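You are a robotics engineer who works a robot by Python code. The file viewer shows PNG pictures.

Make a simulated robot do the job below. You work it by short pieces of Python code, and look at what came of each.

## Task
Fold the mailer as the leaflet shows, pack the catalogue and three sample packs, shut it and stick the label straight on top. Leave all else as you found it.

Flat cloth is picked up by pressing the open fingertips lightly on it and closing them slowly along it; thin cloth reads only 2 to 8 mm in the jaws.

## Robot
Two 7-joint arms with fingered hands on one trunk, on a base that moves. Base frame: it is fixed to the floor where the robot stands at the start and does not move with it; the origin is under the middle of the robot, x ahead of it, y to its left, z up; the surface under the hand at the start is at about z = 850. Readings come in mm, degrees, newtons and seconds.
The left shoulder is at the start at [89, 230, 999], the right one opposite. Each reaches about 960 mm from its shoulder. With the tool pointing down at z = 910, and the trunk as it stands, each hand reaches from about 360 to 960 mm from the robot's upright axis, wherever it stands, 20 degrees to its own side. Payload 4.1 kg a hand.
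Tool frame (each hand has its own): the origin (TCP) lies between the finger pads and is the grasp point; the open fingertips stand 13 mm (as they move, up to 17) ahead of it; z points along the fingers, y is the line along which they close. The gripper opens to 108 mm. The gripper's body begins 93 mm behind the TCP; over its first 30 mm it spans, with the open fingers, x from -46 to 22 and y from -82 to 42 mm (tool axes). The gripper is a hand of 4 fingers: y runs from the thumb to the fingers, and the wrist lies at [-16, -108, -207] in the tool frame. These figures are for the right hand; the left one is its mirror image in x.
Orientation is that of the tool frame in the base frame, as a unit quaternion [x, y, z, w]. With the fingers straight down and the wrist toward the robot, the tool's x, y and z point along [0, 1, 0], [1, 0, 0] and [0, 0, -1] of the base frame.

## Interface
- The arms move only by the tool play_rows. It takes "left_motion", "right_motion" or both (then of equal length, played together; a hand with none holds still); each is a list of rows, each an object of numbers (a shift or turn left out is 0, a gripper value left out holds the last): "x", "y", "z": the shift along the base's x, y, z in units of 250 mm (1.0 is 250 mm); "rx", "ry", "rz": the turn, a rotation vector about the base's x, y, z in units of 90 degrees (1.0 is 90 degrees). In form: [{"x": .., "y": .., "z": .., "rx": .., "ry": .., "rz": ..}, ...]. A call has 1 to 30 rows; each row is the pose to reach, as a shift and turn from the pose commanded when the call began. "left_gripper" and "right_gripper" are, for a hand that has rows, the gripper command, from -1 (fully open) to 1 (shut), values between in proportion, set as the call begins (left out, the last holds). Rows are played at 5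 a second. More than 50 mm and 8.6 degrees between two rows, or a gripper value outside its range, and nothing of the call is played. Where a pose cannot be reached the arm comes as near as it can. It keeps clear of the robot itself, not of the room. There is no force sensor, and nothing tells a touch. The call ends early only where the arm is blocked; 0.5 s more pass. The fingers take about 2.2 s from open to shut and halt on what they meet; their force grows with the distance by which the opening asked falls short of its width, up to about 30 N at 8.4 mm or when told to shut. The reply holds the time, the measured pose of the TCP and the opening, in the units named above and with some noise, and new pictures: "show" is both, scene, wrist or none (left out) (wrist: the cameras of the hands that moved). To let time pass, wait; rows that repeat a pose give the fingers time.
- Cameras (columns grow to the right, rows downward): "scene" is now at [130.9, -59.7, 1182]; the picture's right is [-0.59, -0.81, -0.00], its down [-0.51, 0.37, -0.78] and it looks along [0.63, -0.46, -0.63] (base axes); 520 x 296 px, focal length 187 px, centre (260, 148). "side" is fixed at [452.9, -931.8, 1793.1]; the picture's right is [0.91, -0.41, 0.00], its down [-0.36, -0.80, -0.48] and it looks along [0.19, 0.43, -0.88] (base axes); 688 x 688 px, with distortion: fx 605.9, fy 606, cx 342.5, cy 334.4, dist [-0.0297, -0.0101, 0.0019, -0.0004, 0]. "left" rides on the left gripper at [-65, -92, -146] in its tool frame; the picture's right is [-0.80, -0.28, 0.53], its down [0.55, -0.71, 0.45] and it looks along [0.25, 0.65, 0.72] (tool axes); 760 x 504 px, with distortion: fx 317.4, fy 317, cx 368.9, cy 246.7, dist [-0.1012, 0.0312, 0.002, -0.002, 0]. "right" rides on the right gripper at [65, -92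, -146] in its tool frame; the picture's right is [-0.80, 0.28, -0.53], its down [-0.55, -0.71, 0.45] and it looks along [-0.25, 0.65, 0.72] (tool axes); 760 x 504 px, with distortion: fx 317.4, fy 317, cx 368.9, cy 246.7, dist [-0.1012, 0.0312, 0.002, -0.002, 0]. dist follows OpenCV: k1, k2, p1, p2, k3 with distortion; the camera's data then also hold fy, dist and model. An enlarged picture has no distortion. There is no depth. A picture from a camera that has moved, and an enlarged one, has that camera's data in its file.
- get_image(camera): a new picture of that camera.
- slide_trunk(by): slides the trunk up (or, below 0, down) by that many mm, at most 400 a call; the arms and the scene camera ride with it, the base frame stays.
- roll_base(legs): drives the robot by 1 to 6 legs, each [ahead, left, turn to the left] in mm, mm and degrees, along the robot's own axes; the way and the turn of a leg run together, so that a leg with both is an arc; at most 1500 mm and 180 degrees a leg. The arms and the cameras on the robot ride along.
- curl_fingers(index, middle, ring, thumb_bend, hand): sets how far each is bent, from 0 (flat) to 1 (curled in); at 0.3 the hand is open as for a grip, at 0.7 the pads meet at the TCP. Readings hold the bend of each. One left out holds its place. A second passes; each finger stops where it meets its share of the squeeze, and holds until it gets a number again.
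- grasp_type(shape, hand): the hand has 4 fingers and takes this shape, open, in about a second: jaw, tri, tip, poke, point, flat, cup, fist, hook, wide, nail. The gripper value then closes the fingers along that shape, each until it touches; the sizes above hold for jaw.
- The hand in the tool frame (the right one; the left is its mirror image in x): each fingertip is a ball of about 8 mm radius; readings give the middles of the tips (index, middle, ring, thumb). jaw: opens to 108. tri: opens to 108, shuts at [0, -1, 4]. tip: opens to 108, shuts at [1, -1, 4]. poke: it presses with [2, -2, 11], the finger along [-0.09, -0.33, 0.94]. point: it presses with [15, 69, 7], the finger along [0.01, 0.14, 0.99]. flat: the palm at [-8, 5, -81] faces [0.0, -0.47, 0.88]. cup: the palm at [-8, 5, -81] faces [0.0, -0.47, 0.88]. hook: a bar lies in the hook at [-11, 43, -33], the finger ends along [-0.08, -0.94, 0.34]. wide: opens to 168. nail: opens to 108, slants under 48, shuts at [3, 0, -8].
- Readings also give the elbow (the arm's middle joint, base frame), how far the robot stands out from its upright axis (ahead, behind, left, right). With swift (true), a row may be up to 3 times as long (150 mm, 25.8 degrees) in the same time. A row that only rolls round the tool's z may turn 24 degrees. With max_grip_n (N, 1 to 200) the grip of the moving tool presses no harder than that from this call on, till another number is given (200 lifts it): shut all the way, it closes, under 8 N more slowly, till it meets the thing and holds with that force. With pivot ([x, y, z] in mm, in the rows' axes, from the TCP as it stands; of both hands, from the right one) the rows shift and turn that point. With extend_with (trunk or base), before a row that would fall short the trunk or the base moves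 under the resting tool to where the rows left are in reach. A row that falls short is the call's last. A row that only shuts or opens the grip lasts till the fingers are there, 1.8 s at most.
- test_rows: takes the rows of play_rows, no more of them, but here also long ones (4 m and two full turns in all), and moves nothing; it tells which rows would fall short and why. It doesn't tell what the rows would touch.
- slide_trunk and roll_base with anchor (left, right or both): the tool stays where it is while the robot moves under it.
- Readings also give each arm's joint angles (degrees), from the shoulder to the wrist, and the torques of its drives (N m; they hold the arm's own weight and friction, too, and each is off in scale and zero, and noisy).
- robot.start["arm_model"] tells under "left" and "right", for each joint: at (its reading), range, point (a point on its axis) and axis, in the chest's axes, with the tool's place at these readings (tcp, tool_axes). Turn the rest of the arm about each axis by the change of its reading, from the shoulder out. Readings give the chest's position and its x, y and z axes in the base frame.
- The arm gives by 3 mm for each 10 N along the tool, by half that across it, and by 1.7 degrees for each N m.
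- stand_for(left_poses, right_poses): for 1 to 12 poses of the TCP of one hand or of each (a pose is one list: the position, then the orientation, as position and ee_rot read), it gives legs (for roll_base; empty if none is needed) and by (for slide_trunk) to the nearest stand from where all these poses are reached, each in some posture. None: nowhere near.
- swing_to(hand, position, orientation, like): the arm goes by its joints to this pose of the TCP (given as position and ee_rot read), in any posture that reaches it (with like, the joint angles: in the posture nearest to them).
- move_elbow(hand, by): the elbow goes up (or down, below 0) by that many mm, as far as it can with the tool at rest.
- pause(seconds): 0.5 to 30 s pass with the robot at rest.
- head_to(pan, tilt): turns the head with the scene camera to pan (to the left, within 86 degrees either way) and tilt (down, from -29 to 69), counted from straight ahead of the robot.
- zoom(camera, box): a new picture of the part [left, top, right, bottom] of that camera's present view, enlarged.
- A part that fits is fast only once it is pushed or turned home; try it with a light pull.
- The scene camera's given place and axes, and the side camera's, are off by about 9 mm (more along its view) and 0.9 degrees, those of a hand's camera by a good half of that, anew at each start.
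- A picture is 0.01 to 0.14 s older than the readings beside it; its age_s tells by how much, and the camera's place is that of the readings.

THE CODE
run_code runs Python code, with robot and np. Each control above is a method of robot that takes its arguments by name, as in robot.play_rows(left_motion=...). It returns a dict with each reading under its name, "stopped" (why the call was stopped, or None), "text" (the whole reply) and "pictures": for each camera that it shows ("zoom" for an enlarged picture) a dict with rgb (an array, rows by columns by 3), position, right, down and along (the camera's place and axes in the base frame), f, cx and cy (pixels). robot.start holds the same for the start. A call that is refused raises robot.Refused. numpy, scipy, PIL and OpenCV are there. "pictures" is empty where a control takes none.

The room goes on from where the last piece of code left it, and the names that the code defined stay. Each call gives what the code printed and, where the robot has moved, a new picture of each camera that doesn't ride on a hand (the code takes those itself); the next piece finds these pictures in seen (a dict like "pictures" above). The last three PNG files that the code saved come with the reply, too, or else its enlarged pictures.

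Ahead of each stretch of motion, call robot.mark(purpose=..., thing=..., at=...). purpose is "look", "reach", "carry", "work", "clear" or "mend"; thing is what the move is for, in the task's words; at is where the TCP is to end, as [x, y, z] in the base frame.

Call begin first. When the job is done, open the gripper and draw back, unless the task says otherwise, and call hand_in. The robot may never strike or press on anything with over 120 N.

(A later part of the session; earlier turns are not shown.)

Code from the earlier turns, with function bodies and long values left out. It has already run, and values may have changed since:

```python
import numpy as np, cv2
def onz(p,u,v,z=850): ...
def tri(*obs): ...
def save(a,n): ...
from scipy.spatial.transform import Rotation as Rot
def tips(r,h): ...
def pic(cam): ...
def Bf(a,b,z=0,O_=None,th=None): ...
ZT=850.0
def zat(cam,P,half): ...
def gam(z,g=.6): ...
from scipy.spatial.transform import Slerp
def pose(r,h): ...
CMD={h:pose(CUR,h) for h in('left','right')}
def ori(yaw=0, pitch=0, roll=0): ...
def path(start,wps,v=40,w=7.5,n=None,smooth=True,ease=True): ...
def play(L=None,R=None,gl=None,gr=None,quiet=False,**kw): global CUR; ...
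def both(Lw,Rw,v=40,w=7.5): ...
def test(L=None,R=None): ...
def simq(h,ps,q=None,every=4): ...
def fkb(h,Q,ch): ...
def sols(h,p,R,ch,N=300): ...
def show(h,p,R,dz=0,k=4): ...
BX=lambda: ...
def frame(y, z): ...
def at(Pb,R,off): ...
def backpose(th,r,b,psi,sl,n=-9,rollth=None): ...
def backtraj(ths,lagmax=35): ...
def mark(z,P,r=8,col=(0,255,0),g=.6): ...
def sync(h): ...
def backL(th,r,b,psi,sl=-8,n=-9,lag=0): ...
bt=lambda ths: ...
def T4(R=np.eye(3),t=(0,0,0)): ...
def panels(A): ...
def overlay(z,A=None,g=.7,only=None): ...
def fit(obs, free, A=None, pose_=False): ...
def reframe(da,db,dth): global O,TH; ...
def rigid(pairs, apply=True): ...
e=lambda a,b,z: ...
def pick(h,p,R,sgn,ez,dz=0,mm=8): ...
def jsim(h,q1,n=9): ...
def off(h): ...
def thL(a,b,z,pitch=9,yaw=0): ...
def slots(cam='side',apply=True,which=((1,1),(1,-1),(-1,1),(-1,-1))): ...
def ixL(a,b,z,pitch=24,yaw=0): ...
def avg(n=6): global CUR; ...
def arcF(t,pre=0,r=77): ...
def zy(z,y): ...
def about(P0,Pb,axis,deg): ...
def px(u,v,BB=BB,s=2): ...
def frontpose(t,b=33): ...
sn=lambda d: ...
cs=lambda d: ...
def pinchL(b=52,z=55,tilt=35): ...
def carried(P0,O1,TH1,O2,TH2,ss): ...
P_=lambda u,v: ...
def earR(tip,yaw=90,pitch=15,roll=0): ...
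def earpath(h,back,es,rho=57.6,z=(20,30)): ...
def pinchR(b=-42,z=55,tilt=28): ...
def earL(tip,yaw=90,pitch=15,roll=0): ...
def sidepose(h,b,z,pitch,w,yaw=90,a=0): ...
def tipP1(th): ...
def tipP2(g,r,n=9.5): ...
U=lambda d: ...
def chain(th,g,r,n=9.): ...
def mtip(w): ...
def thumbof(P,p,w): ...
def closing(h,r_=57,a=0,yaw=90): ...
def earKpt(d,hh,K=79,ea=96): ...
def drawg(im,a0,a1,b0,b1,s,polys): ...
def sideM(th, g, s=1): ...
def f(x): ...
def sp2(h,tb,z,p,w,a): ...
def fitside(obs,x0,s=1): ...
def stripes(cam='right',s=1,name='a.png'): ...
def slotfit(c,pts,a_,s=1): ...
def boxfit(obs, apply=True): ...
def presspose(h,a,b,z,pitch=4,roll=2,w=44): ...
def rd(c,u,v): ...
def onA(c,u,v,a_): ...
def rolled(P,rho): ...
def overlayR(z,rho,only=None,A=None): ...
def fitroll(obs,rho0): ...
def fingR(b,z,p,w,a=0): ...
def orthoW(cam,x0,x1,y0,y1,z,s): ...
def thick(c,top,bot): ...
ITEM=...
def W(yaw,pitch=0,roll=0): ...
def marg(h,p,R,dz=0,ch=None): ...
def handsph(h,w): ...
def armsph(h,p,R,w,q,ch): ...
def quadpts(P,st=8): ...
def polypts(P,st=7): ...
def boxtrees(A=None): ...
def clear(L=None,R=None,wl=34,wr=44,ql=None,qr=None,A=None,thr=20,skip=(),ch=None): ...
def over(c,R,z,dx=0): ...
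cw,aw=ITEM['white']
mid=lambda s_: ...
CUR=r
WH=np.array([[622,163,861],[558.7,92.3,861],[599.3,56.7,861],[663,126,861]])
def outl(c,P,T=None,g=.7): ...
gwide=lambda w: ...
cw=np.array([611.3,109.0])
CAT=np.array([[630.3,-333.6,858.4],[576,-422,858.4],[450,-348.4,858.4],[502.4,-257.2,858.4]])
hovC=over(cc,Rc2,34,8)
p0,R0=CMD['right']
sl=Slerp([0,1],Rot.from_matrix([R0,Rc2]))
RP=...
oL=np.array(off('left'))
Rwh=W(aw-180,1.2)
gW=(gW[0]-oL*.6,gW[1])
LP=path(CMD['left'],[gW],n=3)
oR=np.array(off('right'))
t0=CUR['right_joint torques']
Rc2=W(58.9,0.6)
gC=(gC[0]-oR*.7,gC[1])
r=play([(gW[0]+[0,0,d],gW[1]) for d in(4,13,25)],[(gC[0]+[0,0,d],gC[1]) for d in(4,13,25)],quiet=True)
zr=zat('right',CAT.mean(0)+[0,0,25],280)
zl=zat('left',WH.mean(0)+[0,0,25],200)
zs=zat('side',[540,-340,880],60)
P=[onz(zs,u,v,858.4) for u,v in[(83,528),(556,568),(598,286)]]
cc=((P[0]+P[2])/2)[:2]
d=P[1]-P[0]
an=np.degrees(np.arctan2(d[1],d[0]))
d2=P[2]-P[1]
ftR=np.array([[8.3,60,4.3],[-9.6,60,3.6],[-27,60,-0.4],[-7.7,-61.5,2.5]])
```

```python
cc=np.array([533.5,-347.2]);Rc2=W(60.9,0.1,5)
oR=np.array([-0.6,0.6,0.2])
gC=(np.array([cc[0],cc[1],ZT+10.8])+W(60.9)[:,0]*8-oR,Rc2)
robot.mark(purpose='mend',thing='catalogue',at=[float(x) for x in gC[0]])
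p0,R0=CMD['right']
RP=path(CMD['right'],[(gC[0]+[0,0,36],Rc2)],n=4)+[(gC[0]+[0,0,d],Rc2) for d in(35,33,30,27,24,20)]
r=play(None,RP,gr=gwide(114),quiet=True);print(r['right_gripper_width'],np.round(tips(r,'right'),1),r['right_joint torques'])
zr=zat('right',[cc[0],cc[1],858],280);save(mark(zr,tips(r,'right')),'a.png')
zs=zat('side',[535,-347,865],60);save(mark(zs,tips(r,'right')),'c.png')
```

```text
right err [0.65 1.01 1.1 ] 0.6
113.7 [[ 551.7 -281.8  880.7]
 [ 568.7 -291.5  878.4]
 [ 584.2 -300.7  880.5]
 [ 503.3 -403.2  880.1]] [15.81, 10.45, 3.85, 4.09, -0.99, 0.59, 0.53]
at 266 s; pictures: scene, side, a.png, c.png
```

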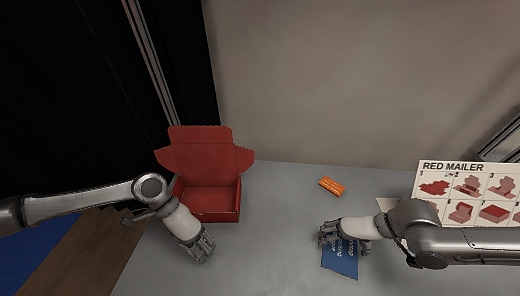

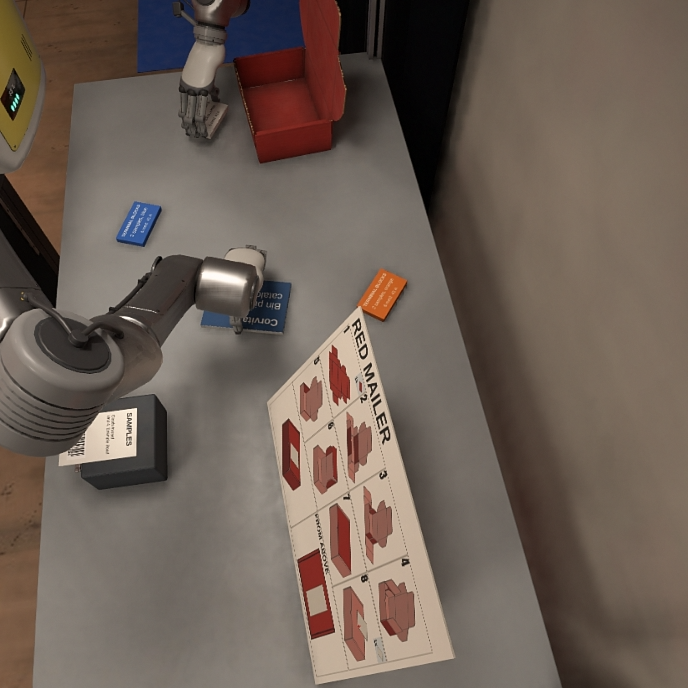

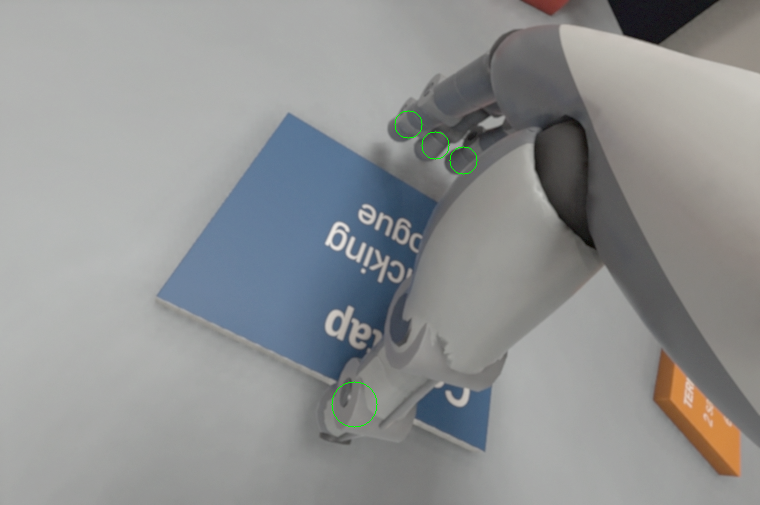

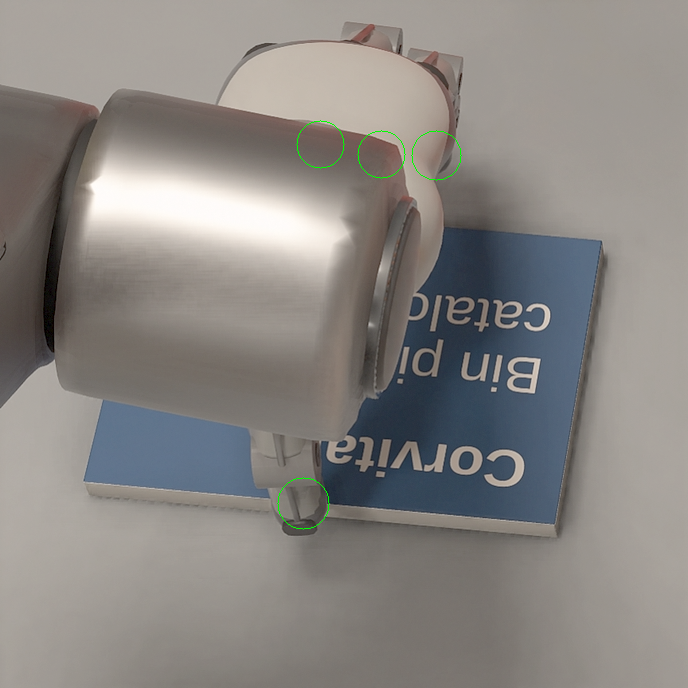

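```python
gC=(gC[0]-1.5*W(60.9)[:,1]+[0,0,-0.6],Rc2)
r=play(None,[(gC[0]+[0,0,d],Rc2) for d in(12,4,0)],quiet=True);print(np.round(tips(r,'right')[:,2],1),r['right_joint torques'])
r=play(None,[gC],gr=1,max_grip_n=10,quiet=True);print(r['right_gripper_width'],r['right_fingertips'],np.round(tips(r,'right')[:,2],1),r['right_joint torques'])
zr=zat('right',tips(r,'right')[0],63);save(gam(zr,.7),'a.png')
zs=zat('side',tips(r,'right')[3],25);save(gam(zs,.7),'c.png')
z=zat('scene',[535,-347,865],50);save(gam(z,.7),'b.png')
```

```text
right err [ 0.46  1.9  -0.3 ] 0.8
[858.9 857.9 858.8 857.9] [14.91, 9.54, 3.45, 4.03, -0.99, 0.33, 0.59]
right err [-0.55  2.57  2.2 ] 0.8
105.1 [[9.1, 60.9, 4.1], [-9.4, 61.9, 4.4], [-26.8, 54.9, 0.0], [-7.5, -63.8, 1.0]] [859.8 857.9 860.7 859.6] [14.12, 9.79, 1.22, 2.49, -0.54, -0.48, 0.5]
at 268 s; pictures: scene, side, a.png, c.png, b.png
```

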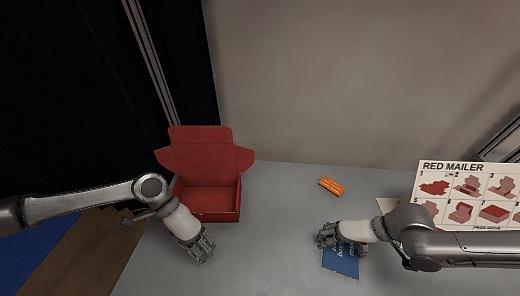

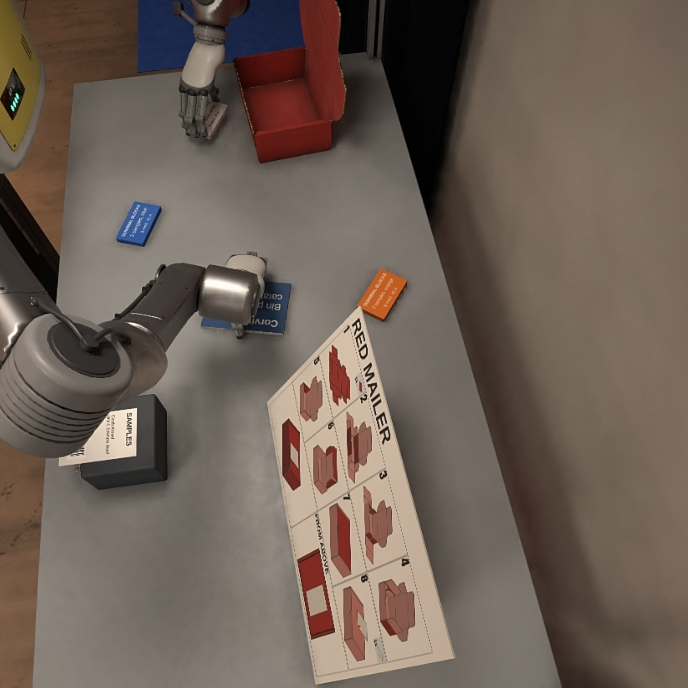

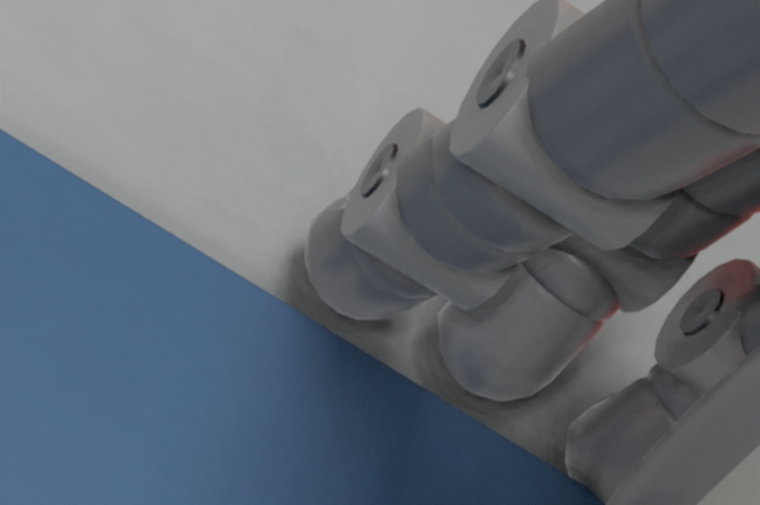

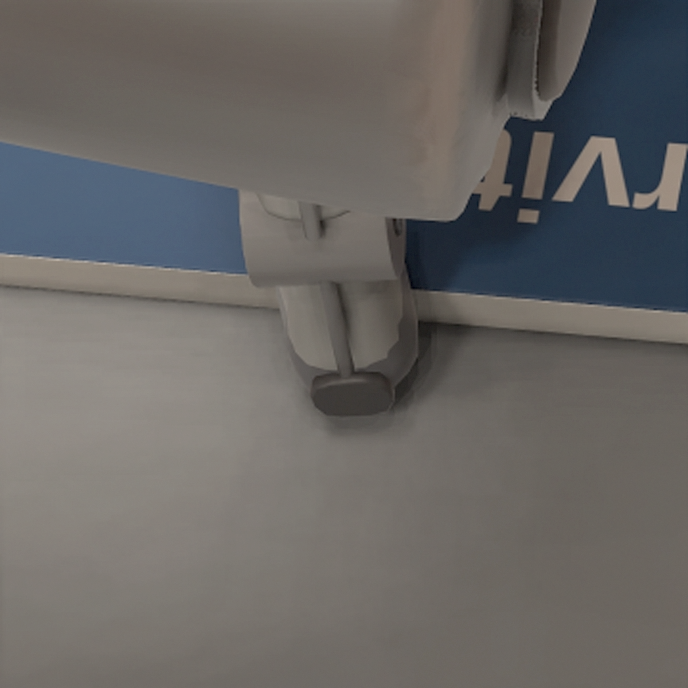

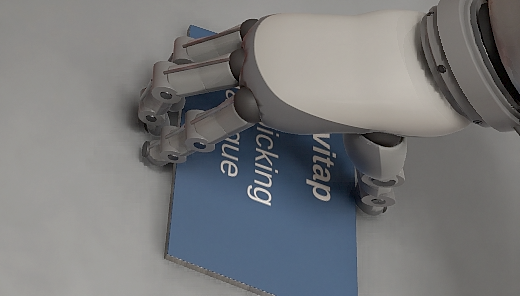

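```python
r=play(None,[(gC[0]+[0,0,d],Rc2) for d in(1.2,2.0,2.2,2.2)],quiet=True);print(r['right_gripper_width'],r['right_fingertips'],np.round(tips(r,'right')[:,2],1),r['right_joint torques'])
zr=zat('right',tips(r,'right')[0],63);save(gam(zr,.7),'a.png')
zs=zat('side',tips(r,'right')[3],25);save(gam(zs,.7),'c.png')
z=zat('scene',tips(r,'right')[1],22);save(gam(z,.7),'b.png')
```

```text
right err [-0.05  1.93  0.6 ] 0.5
103.6 [[9.4, 59.2, 4.0], [-8.9, 60.4, 3.7], [-28.0, 59.5, -0.4], [-6.9, -57.7, 2.6]] [860.1 858.8 861.3 859.1] [14.72, 10.0, 2.9, 4.01, -0.85, -0.01, 0.53]
at 270 s; pictures: scene, side, a.png, c.png, b.png
```

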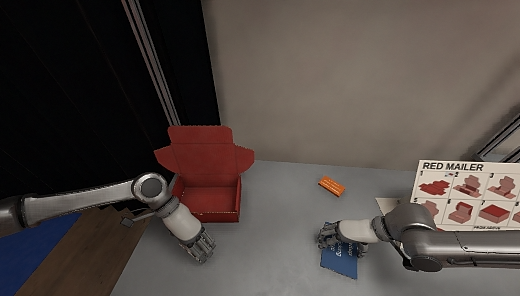

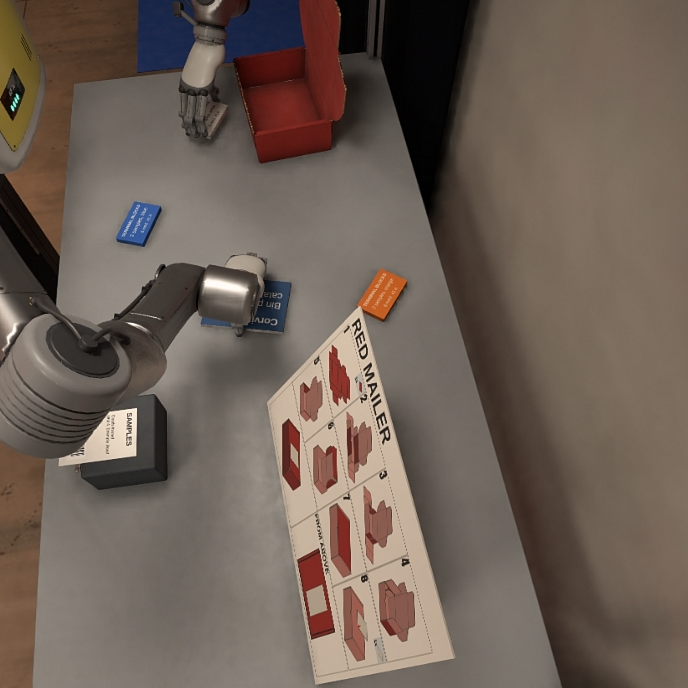

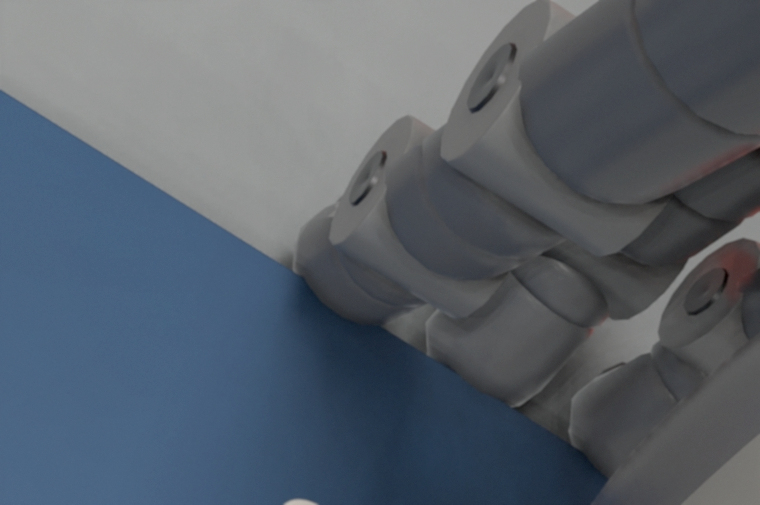

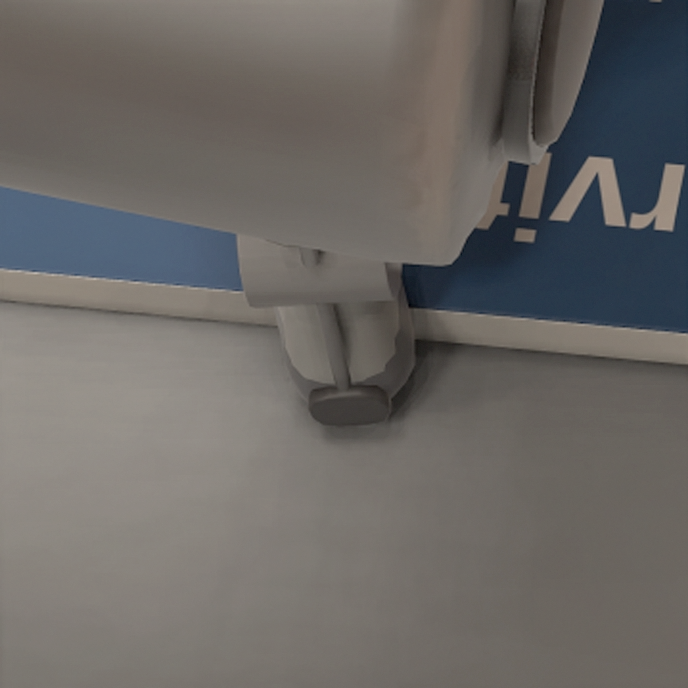

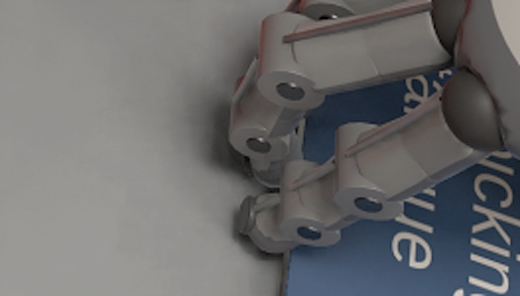

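```python
robot.mark(purpose='carry',thing='catalogue',at=[float(x) for x in Bf(0,0,15)])
r=play(None,[(gC[0]+[0,0,d],Rc2) for d in(3.5,5.5,8,11,14)],quiet=True);print(r['right_gripper_width'],r['right_fingertips'],np.round(tips(r,'right')[:,2],1),r['right_joint torques'])
zr=zat('right',[cc[0],cc[1],868],280);save(gam(zr,.7),'a.png')
zs=zat('side',[535,-347,865],60);save(gam(zs,.7),'c.png')
z=zat('scene',[535,-347,865],50);save(gam(z,.7),'b.png')
```

```text
right err [ 0.47  0.39 -1.4 ] 0.4
102.4 [[8.9, 59.6, 3.6], [-8.9, 60.4, 3.7], [-28.3, 57.1, -0.7], [-6.9, -57.7, 2.6]] [869.9 868.2 870.9 869.3] [16.63, 9.55, 3.45, 4.04, -0.76, 0.67, 0.42]
at 271 s; pictures: scene, side, a.png, c.png, b.png
```

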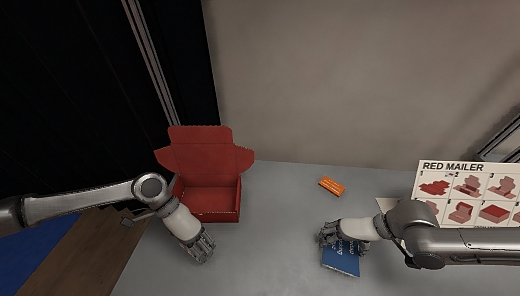

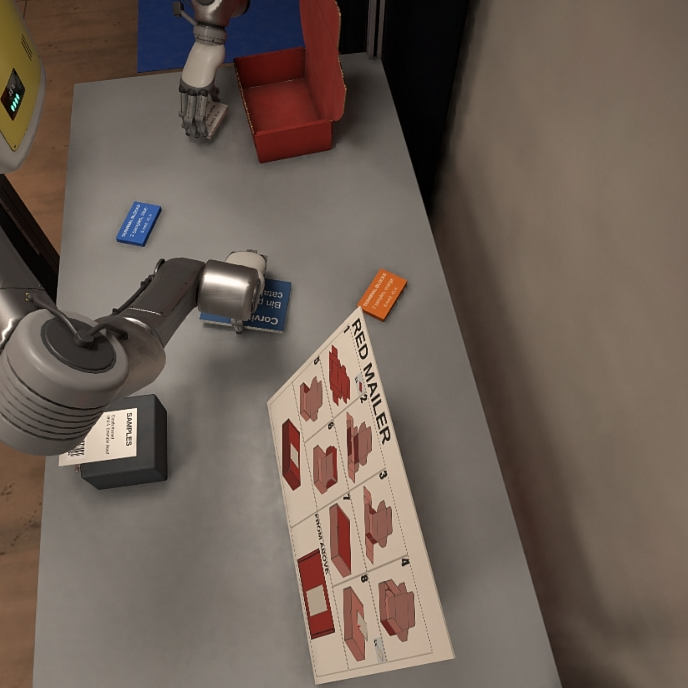

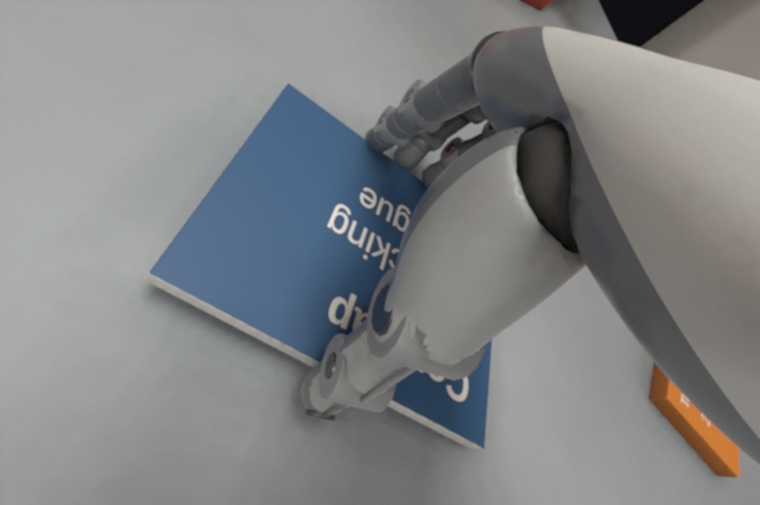

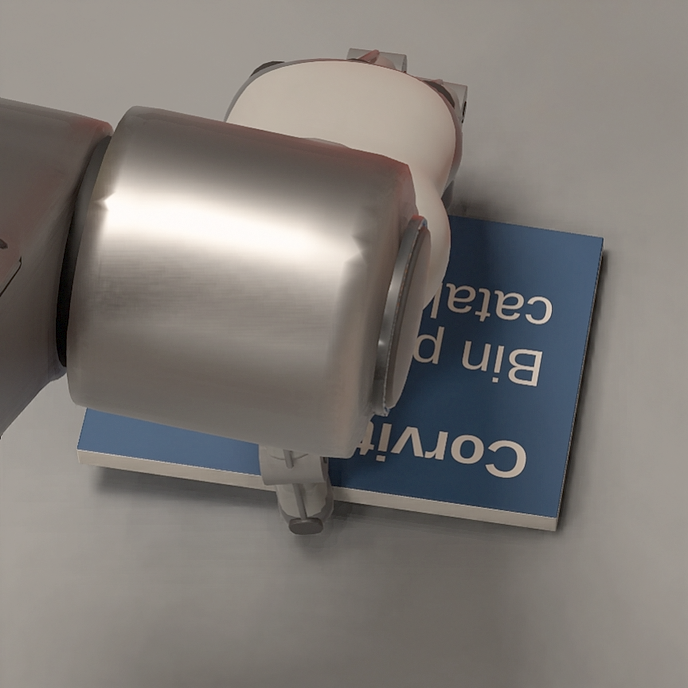

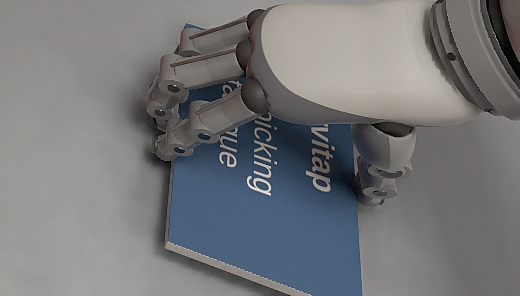

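```python
for a_,b_ in(((zs,77,449),(zr,149,273)),((zs,557,517),(zr,484,445)),((z,166,241),(zr,289,84)),((z,186,25),(zs,603,237))): print(tri(a_,b_))
print(np.round(tips(CUR,'right'),1))
```

```text
(array([ 445.19, -359.28,  883.  ]), [1.3, 1.3])
(array([ 573.23, -428.7 ,  859.88]), [1.3, 1.3])
(array([ 496.82, -265.79,  873.44]), [0.1, 0.1])
(array([ 623.91, -337.81,  859.1 ]), [1.4, 1.4])
[[ 548.2 -288.5  869.9]
 [ 564.1 -296.5  868.2]
 [ 579.6 -309.1  870.9]
 [ 504.3 -398.4  869.3]]
at 271 s; pictures: none, as the robot has not moved
```

```python
robot.mark(purpose='mend',thing='catalogue',at=[float(x) for x in gC[0]+[0,0,3]])
r=play(None,[(gC[0]+[0,0,d],Rc2) for d in(10,6,3.6)],quiet=True)
Rc3=W(60.9,0.2,1);g3=(gC[0]-W(60.9)[:,0]*4+[0,0,3.4],Rc3)
r=play(None,[(gC[0]+[0,0,3.6],Rc2)],gr=gwide(114),quiet=True)
r=play(None,path(CMD['right'],[g3],n=2),quiet=True)
print(r['right_gripper_width'],r['right_fingertips'],r['right_bend'],np.round(tips(r,'right'),1),r['right_joint torques'])
zr=zat('right',[cc[0],cc[1],858],280);save(gam(zr,.7),'a.png')
zs=zat('side',[535,-347,865],60);save(gam(zs,.7),'c.png')
z=zat('scene',[535,-347,865],50);save(gam(z,.7),'b.png')
```

```text
right err [1.08 1.08 4.7 ] 1.0
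right err [0.64 4.15 1.6 ] 0.8
right err [-0.04  0.46  0.8 ] 0.5
112.7 [[8.2, 64.0, 3.0], [-9.9, 62.4, 4.5], [-28.2, 65.1, -0.3], [-8.4, -64.6, 0.1]] [0.29, 0.29, 0.28, 0.36] [[ 553.9 -286.8  862.1]
 [ 568.9 -297.   860.2]
 [ 586.3 -303.6  864.6]
 [ 505.7 -407.2  863.2]] [14.6, 10.55, 3.78, 5.16, -1.03, 0.52, 0.47]
at 274 s; pictures: scene, side, a.png, c.png, b.png
```

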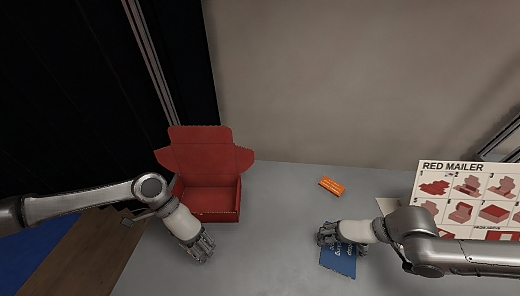

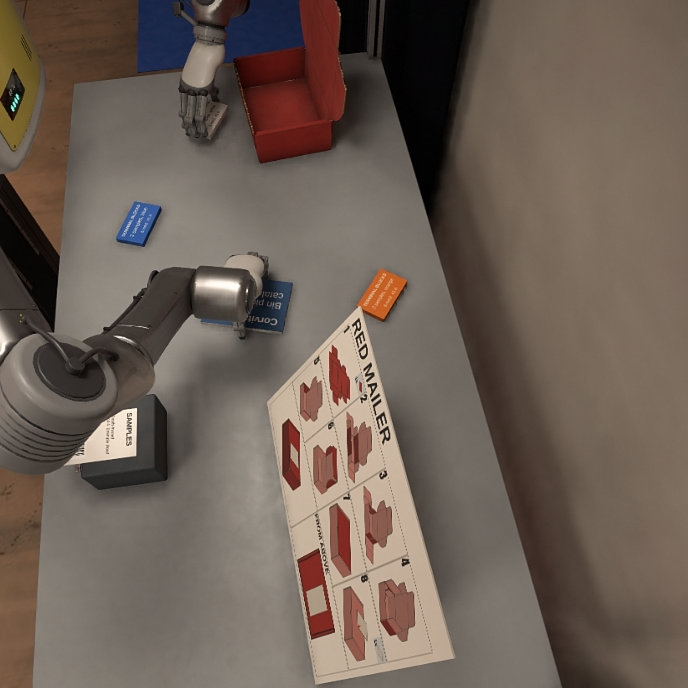

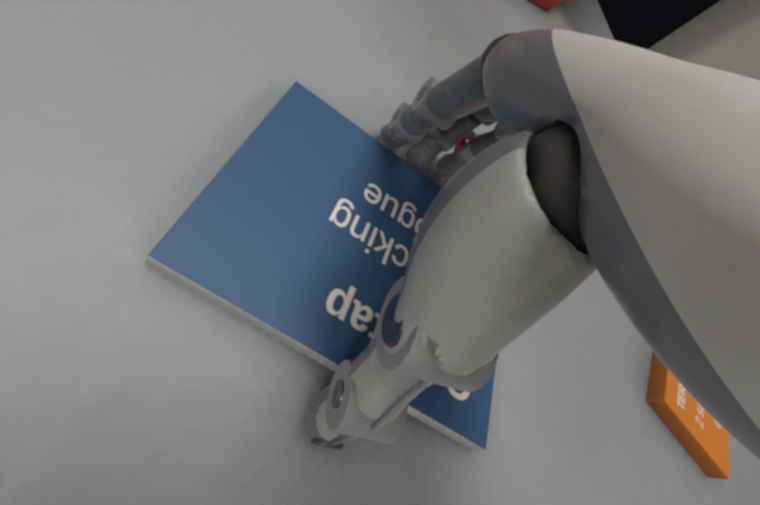

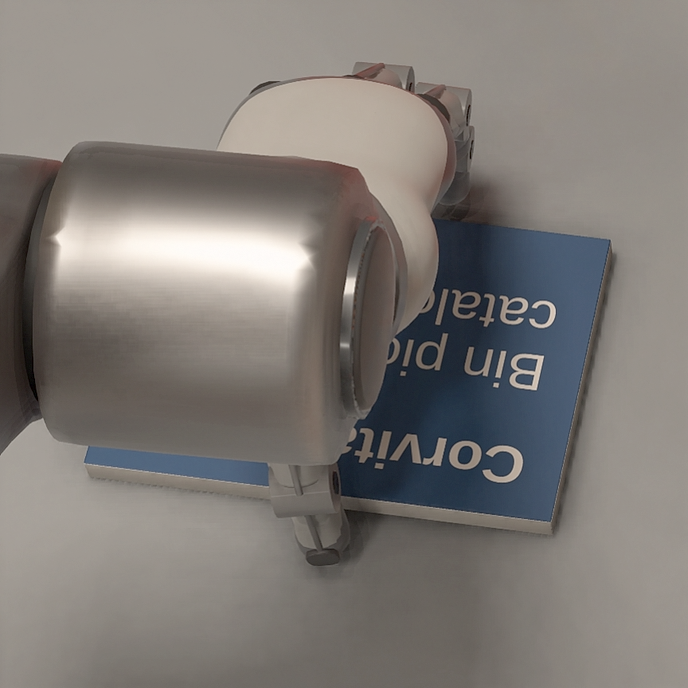

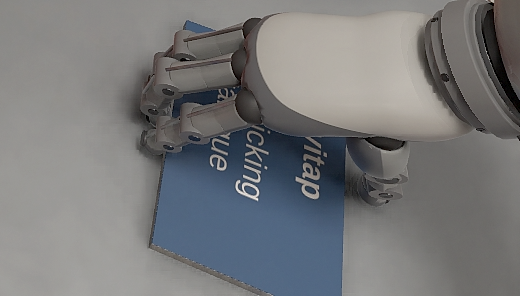

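```python
P=[onz(zs,u,v,858.4) for u,v in[(84,462),(552,519),(611,239)]]
cc=((P[0]+P[2])/2)[:2];d=P[1]-P[0];an=np.degrees(np.arctan2(d[1],d[0]));print(cc,an)
yw=an+90;oR=np.array(off('right'))
Rc3=W(yw,0.8,-1.2);g3=(np.array([cc[0],cc[1],ZT+12.9])+W(yw)[:,0]*4-oR*.8,Rc3)
print(g3[0]-CMD['right'][0])
r=play(None,path(CMD['right'],[g3],n=2),quiet=True);print(np.round(tips(r,'right'),1),r['right_joint torques'])
r=robot.curl_fingers(index=.46,middle=.46,thumb_bend=.55,hand='right');CUR=r
print(r['right_gripper_width'],r['right_fingertips'],r['right_bend'],np.round(tips(r,'right'),1),r['right_joint torques'],off('right'))
zr=zat('right',[cc[0],cc[1],858],280);save(gam(zr,.7),'a.png')
zs=zat('side',[535,-347,865],60);save(gam(zs,.7),'c.png')
z=zat('scene',[535,-347,865],50);save(gam(z,.7),'b.png')
```

```text
[ 537.13 -343.81] -31.711508188717055
[ 3.83  5.09 -1.14]
right err [-0.17  1.16  0.04] 0.3
[[ 560.7 -282.2  860.2]
 [ 576.4 -290.9  861. ]
 [ 592.  -300.6  864.2]
 [ 506.7 -400.2  861.3]] [15.13, 11.96, 4.6, 5.29, -0.97, 0.6, 0.55]
103.0 [[9.7, 59.8, 3.2], [-9.9, 59.5, 2.9], [-28.2, 65.1, -0.3], [-6.6, -57.4, 2.1]] [0.32, 0.32, 0.28, 0.36] [[ 556.8 -285.8  858.2]
 [ 573.2 -296.4  859. ]
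 [ 591.6 -301.4  862.7]
 [ 508.6 -393.9  858.2]] [14.69, 11.09, 3.27, 4.81, -0.99, 0.36, 0.48] [-0.41  0.38 -1.36]
at 277 s; pictures: scene, side, a.png, c.png, b.png
```

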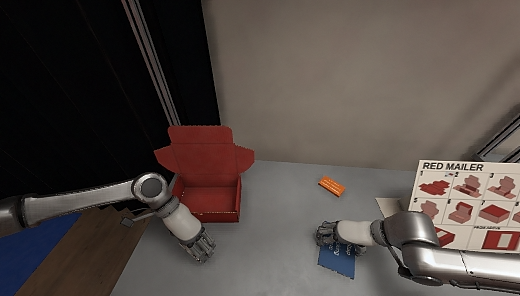

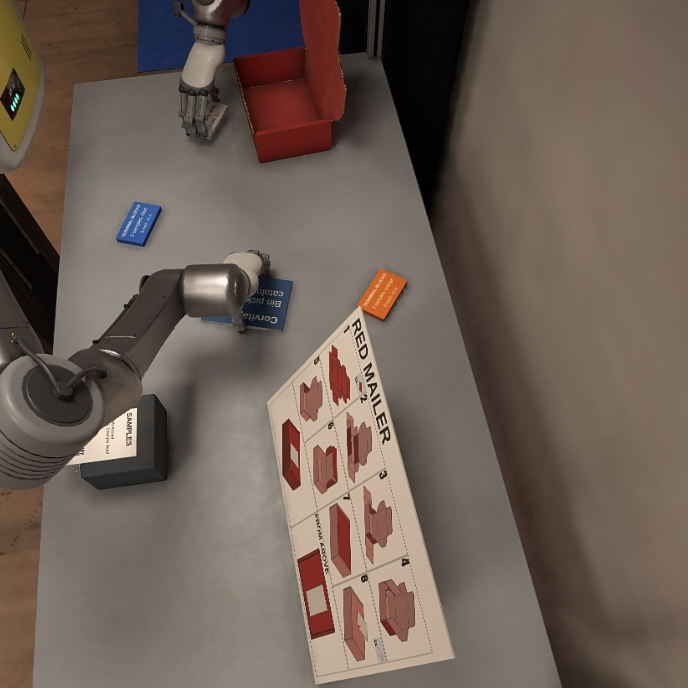

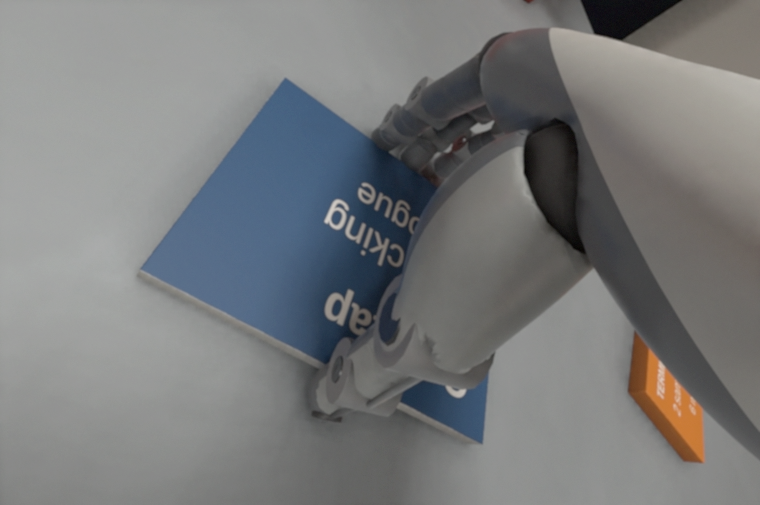

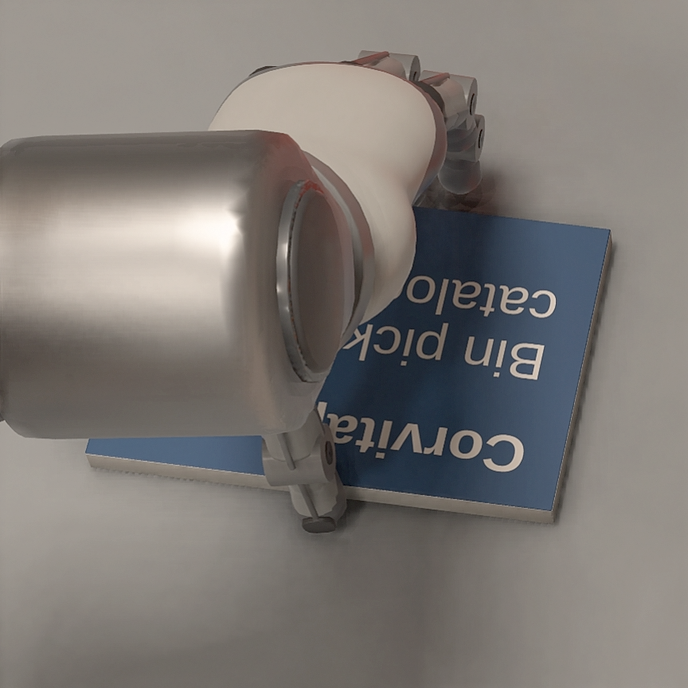

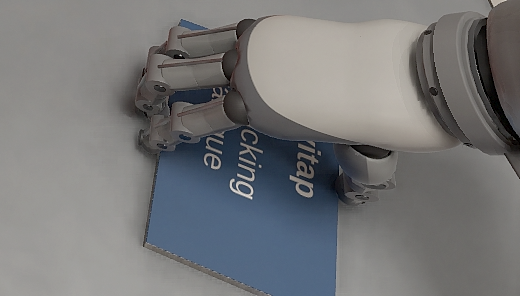

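```python
robot.mark(purpose='carry',thing='catalogue',at=[float(x) for x in Bf(0,0,15)])
r=play(None,[(g3[0]+[0,0,d],Rc3) for d in(2,5,10,16,22)],quiet=True);print(r['right_gripper_width'],r['right_fingertips'],np.round(tips(r,'right'),1),r['right_joint torques'])
zr=zat('right',[cc[0],cc[1],878],280);save(gam(zr,.7),'a.png')
zs=zat('side',[537,-344,875],60);save(gam(zs,.7),'c.png')
z=zat('scene',[537,-344,875],50);save(gam(z,.7),'b.png')
```

```text
right err [-1.07 -0.38  0.14] 0.1
102.8 [[9.7, 59.8, 3.2], [-9.9, 59.5, 2.9], [-28.2, 65.1, -0.3], [-6.6, -57.4, 2.1]] [[ 555.9 -286.4  881.9]
 [ 572.4 -296.9  882.6]
 [ 590.8 -301.8  886.3]
 [ 508.  -394.6  881.6]] [15.9, 11.3, 3.47, 5.61, -0.96, 0.86, 0.47]
at 278 s; pictures: scene, side, a.png, c.png, b.png
```

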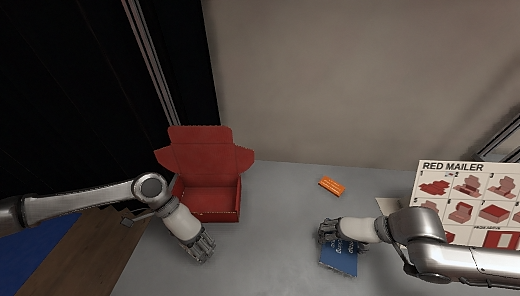

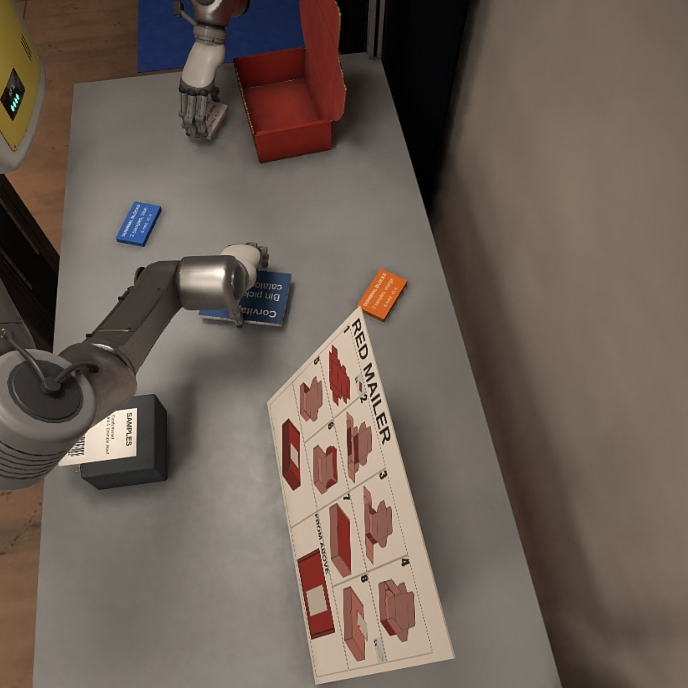

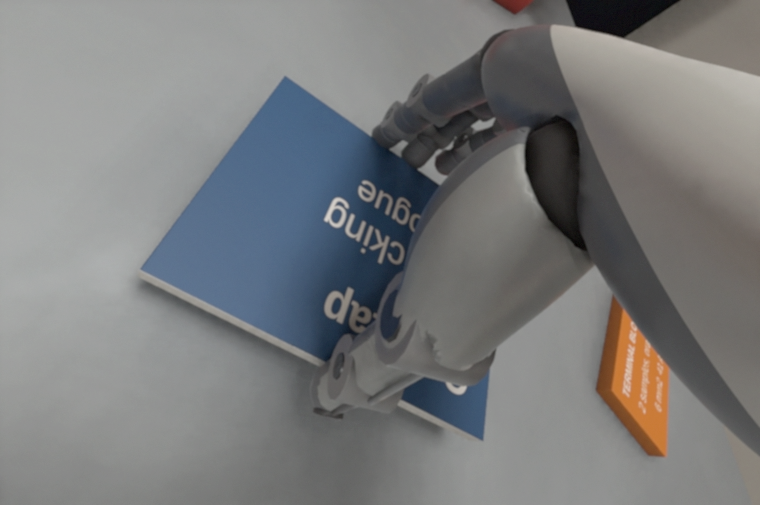

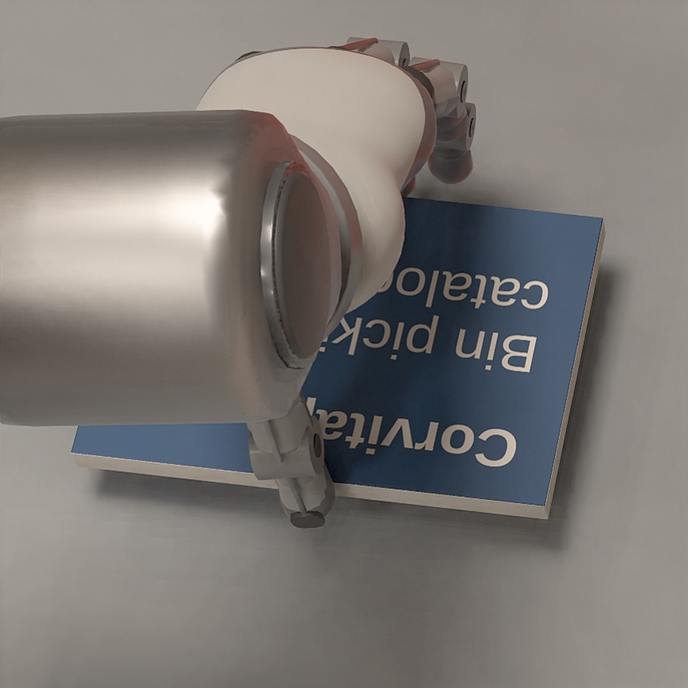

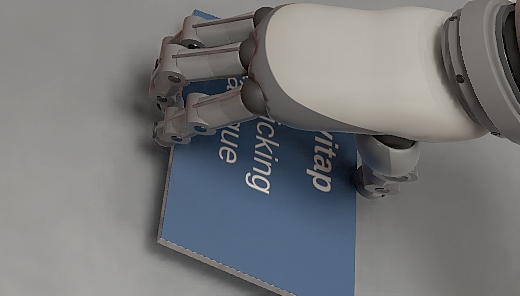

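```python
CATT=[]
for a_,b_ in(((zs,71,453),(zr,140,270)),((zs,547,506),(zr,483,438)),((z,158,239),(zr,286,76)),((z,195,10),(zs,602,218))):
    X=tri(a_,b_);CATT.append(X[0]);print(X)
CATT=np.array(CATT);pR,RR=pose(CUR,'right');print('in tool',(CATT-pR)@RR,(CATT.mean(0)-pR)@RR)
zb=zat('side',Bf(0,0,40),80);save(overlay(zb,only=['oL','oR','F','K']),'a.png')
zb2=zat('scene',Bf(0,0,40),58);save(overlay(zb2,only=['oL','oR','F','K']),'b.png')
```

```text
(array([ 445.88, -349.85,  881.62]), [1.6, 1.6])
(array([ 573.12, -424.94,  878.7 ]), [1.3, 1.3])
(array([ 500.67, -258.3 ,  877.59]), [0.1, 0.1])
(array([ 626.56, -335.77,  882.6 ]), [1.0, 1.0])
in tool [[ 69.76 -52.14   0.42]
 [-77.84 -48.98   6.75]
 [ 71.55  54.47   5.99]
 [-76.35  55.01   4.36]] [-3.22  2.09  4.38]
at 278 s; pictures: a.png, b.png
```

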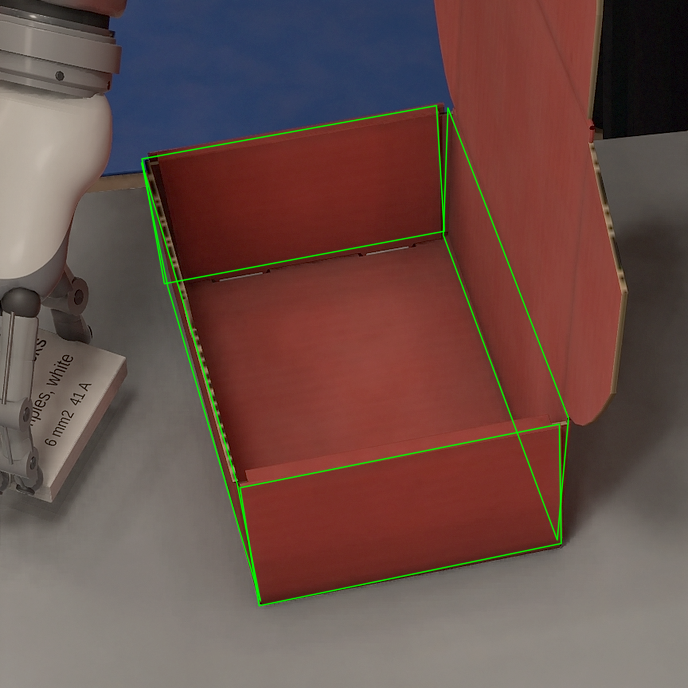

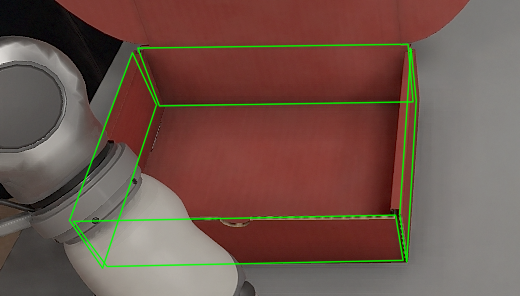

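```python
print(ITEM,WH)
s=pic('side');save(s,'a.png');sc=pic('scene');save(sc,'b.png')
z=zat('side',Bf(30,0,30),110);save(overlay(z),'c.png')
```

```text
{'cat': (array([ 469.6, -307.6]), -31.8), 'blue': (array([403. , -86.5]), 53.0), 'orange': (array([ 767.6, -427.8]), 36.2), 'white': (array([610.7, 109.5]), 48.0)} [[622.  163.  861. ]
 [558.7  92.3 861. ]
 [599.3  56.7 861. ]
 [663.  126.  861. ]]
at 278 s; pictures: a.png, b.png, c.png
```

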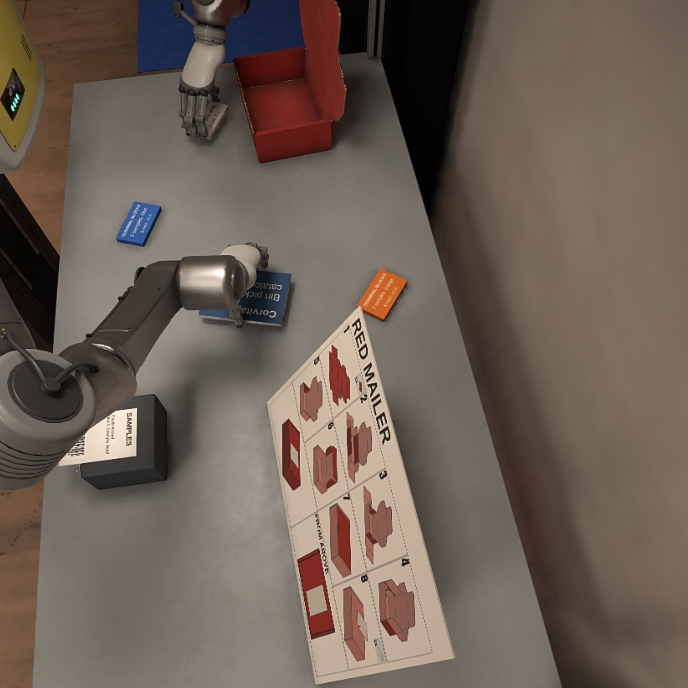

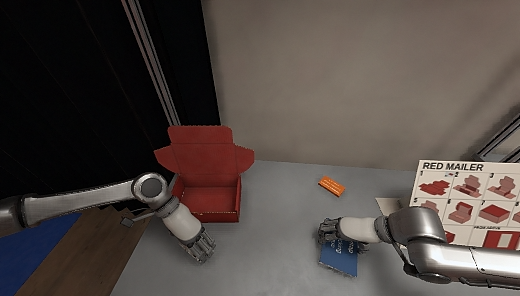

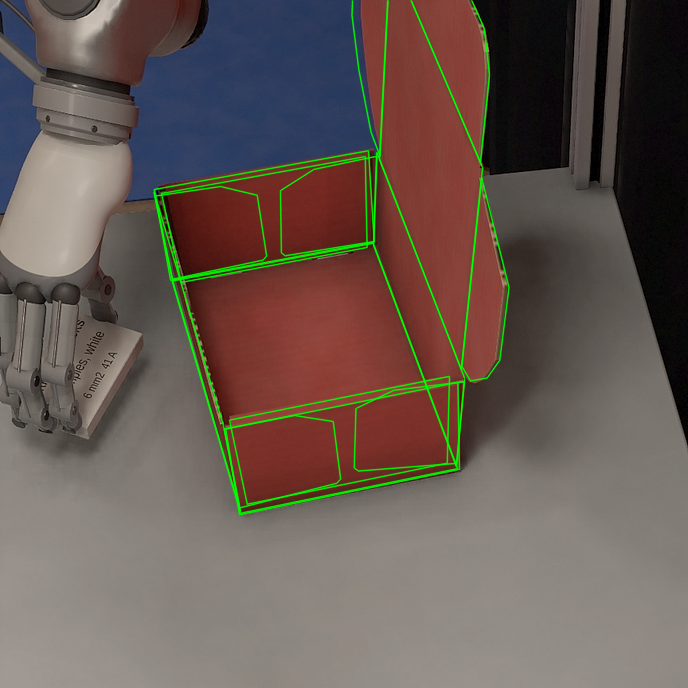

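```python
Rcat=ori(0,0.8,-1.2)
p0,R0=CMD['right']
Rw=[(p0+[15,35,60],W(50,.8,-1.2)),(Bf(-75,-200,125),ori(25,.8,-1.2)),(Bf(-20,-40,125),ori(3,.8,-1.2)),(Bf(-4,3,108),Rcat)]
pl,Rl=CMD['left']
Lw=[(Bf(-185,110,85),ori(-112,1.2)),(Bf(-170,250,120),ori(-95,1.2))]
L,R=both(Lw,Rw,v=32,w=6.5);print(len(L))
q=clear(L,R,wl=90,wr=104)
test(L,R)
R2=path(R[-1],[(Bf(-4,3,16),Rcat)],v=15)
clear([L[-1]],R2,wl=90,wr=104,ql=q['left'],qr=q['right'])
```

```text
19
18 r6-lid 17
q {'left': [-24, 118, -42, 115, -4, 39, 33], 'right': [63, -7, -79, 87, 21, -94, 90]}
every row is in reach
left fingertips at the last pose, as now bent (base frame): [[615.0, 302.0, 966.0], [634.0, 297.0, 967.0], [652.0, 295.0, 970.0], [654.0, 401.0, 966.0]]
right fingertips at the last pose, as now bent (base frame): [[826.0, 85.0, 954.0], [824.0, 66.0, 956.0], [826.0, 47.0, 960.0], [708.0, 85.0, 955.0]]
0 r15-F 13; r6-lid 16
1 r0-K 19; r15-F 6; r6-lid 15
2 r1-K 15; r15-F 4; r6-lid 14
3 r6-K 13; r16-F -0; r6-lid 13
4 r6-K 11; r16-F -1; r7-lid 15
5 r6-K 10; r16-F -1; r2-lid 13
6 r15-floor 11; r6-K 9; r16-F -1; r12-lid 15; r15-table 14
7 r15-floor 2; r6-K 8; r16-F -1; r12-lid 19; r15-table 4
q {'left': [-24, 118, -42, 115, -4, 39, 33], 'right': [57, -9, -87, 77, 16, -84, 92]}
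at 278 s; pictures: scene, side
```

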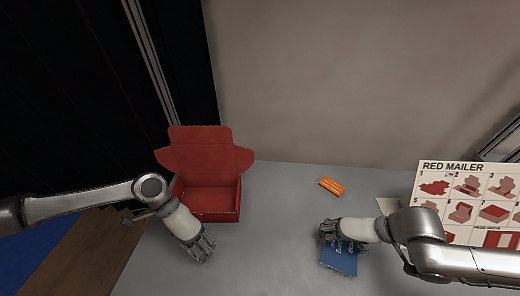

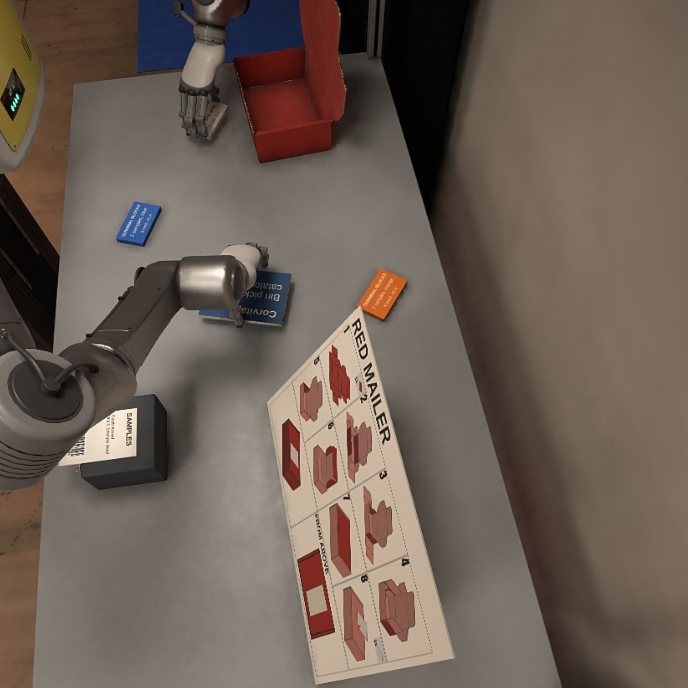

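```python
robot.mark(purpose='carry',thing='catalogue',at=R[-1][0].tolist())
r=play(L,R)
print(r['left_gripper_width'],r['right_fingertips'],r['left_joint angles'],r['right_joint angles'])
z=zat('side',Bf(0,0,70),100);save(mark(z,tips(r,'right')),'a.png')
z2=zat('scene',Bf(0,0,70),70);save(overlay(z2,only=['F','K','iL','iR']),'b.png')
c=pic('right');save(overlay(c,only=['F','K','iL','iR']),'c.png')
```

```text
t 283.2 stopped None
left [635.7, 351.2, 970.8] B [-170.56  250.13  120.8 ] w 90.7 jaw q [-19.7, 119.6, -46.3, 115.9, -2.9, 39.5, 31.2] elb [503.1, 508.1, 1463.1]
right [765.1, 83.4, 956.3] B [ -4.72   3.23 106.3 ] w 84.0 fingers q [68.9, -5.5, -83.3, 89.4, 26.8, -92.9, 95.7] elb [561.2, -242.3, 1155.1]
left joints allow a turn about the tool's z of: [210.0, -40.0]|right joints allow a turn about the tool's z of: [30.0, -150.0]
left err [-0.56  0.13  0.8 ] 0.2
right err [-0.72  0.23 -1.7 ] 0.1
90.7 [[10.3, 54.1, 4.8], [-8.7, 54.9, 3.8], [-28.2, 65.1, -0.3], [-5.8, -42.6, 5.8]] [-19.7, 119.6, -46.3, 115.9, -2.9, 39.5, 31.2] [68.9, -5.5, -83.3, 89.4, 26.8, -92.9, 95.7]
at 283 s; pictures: scene, side, a.png, b.png, c.png
```

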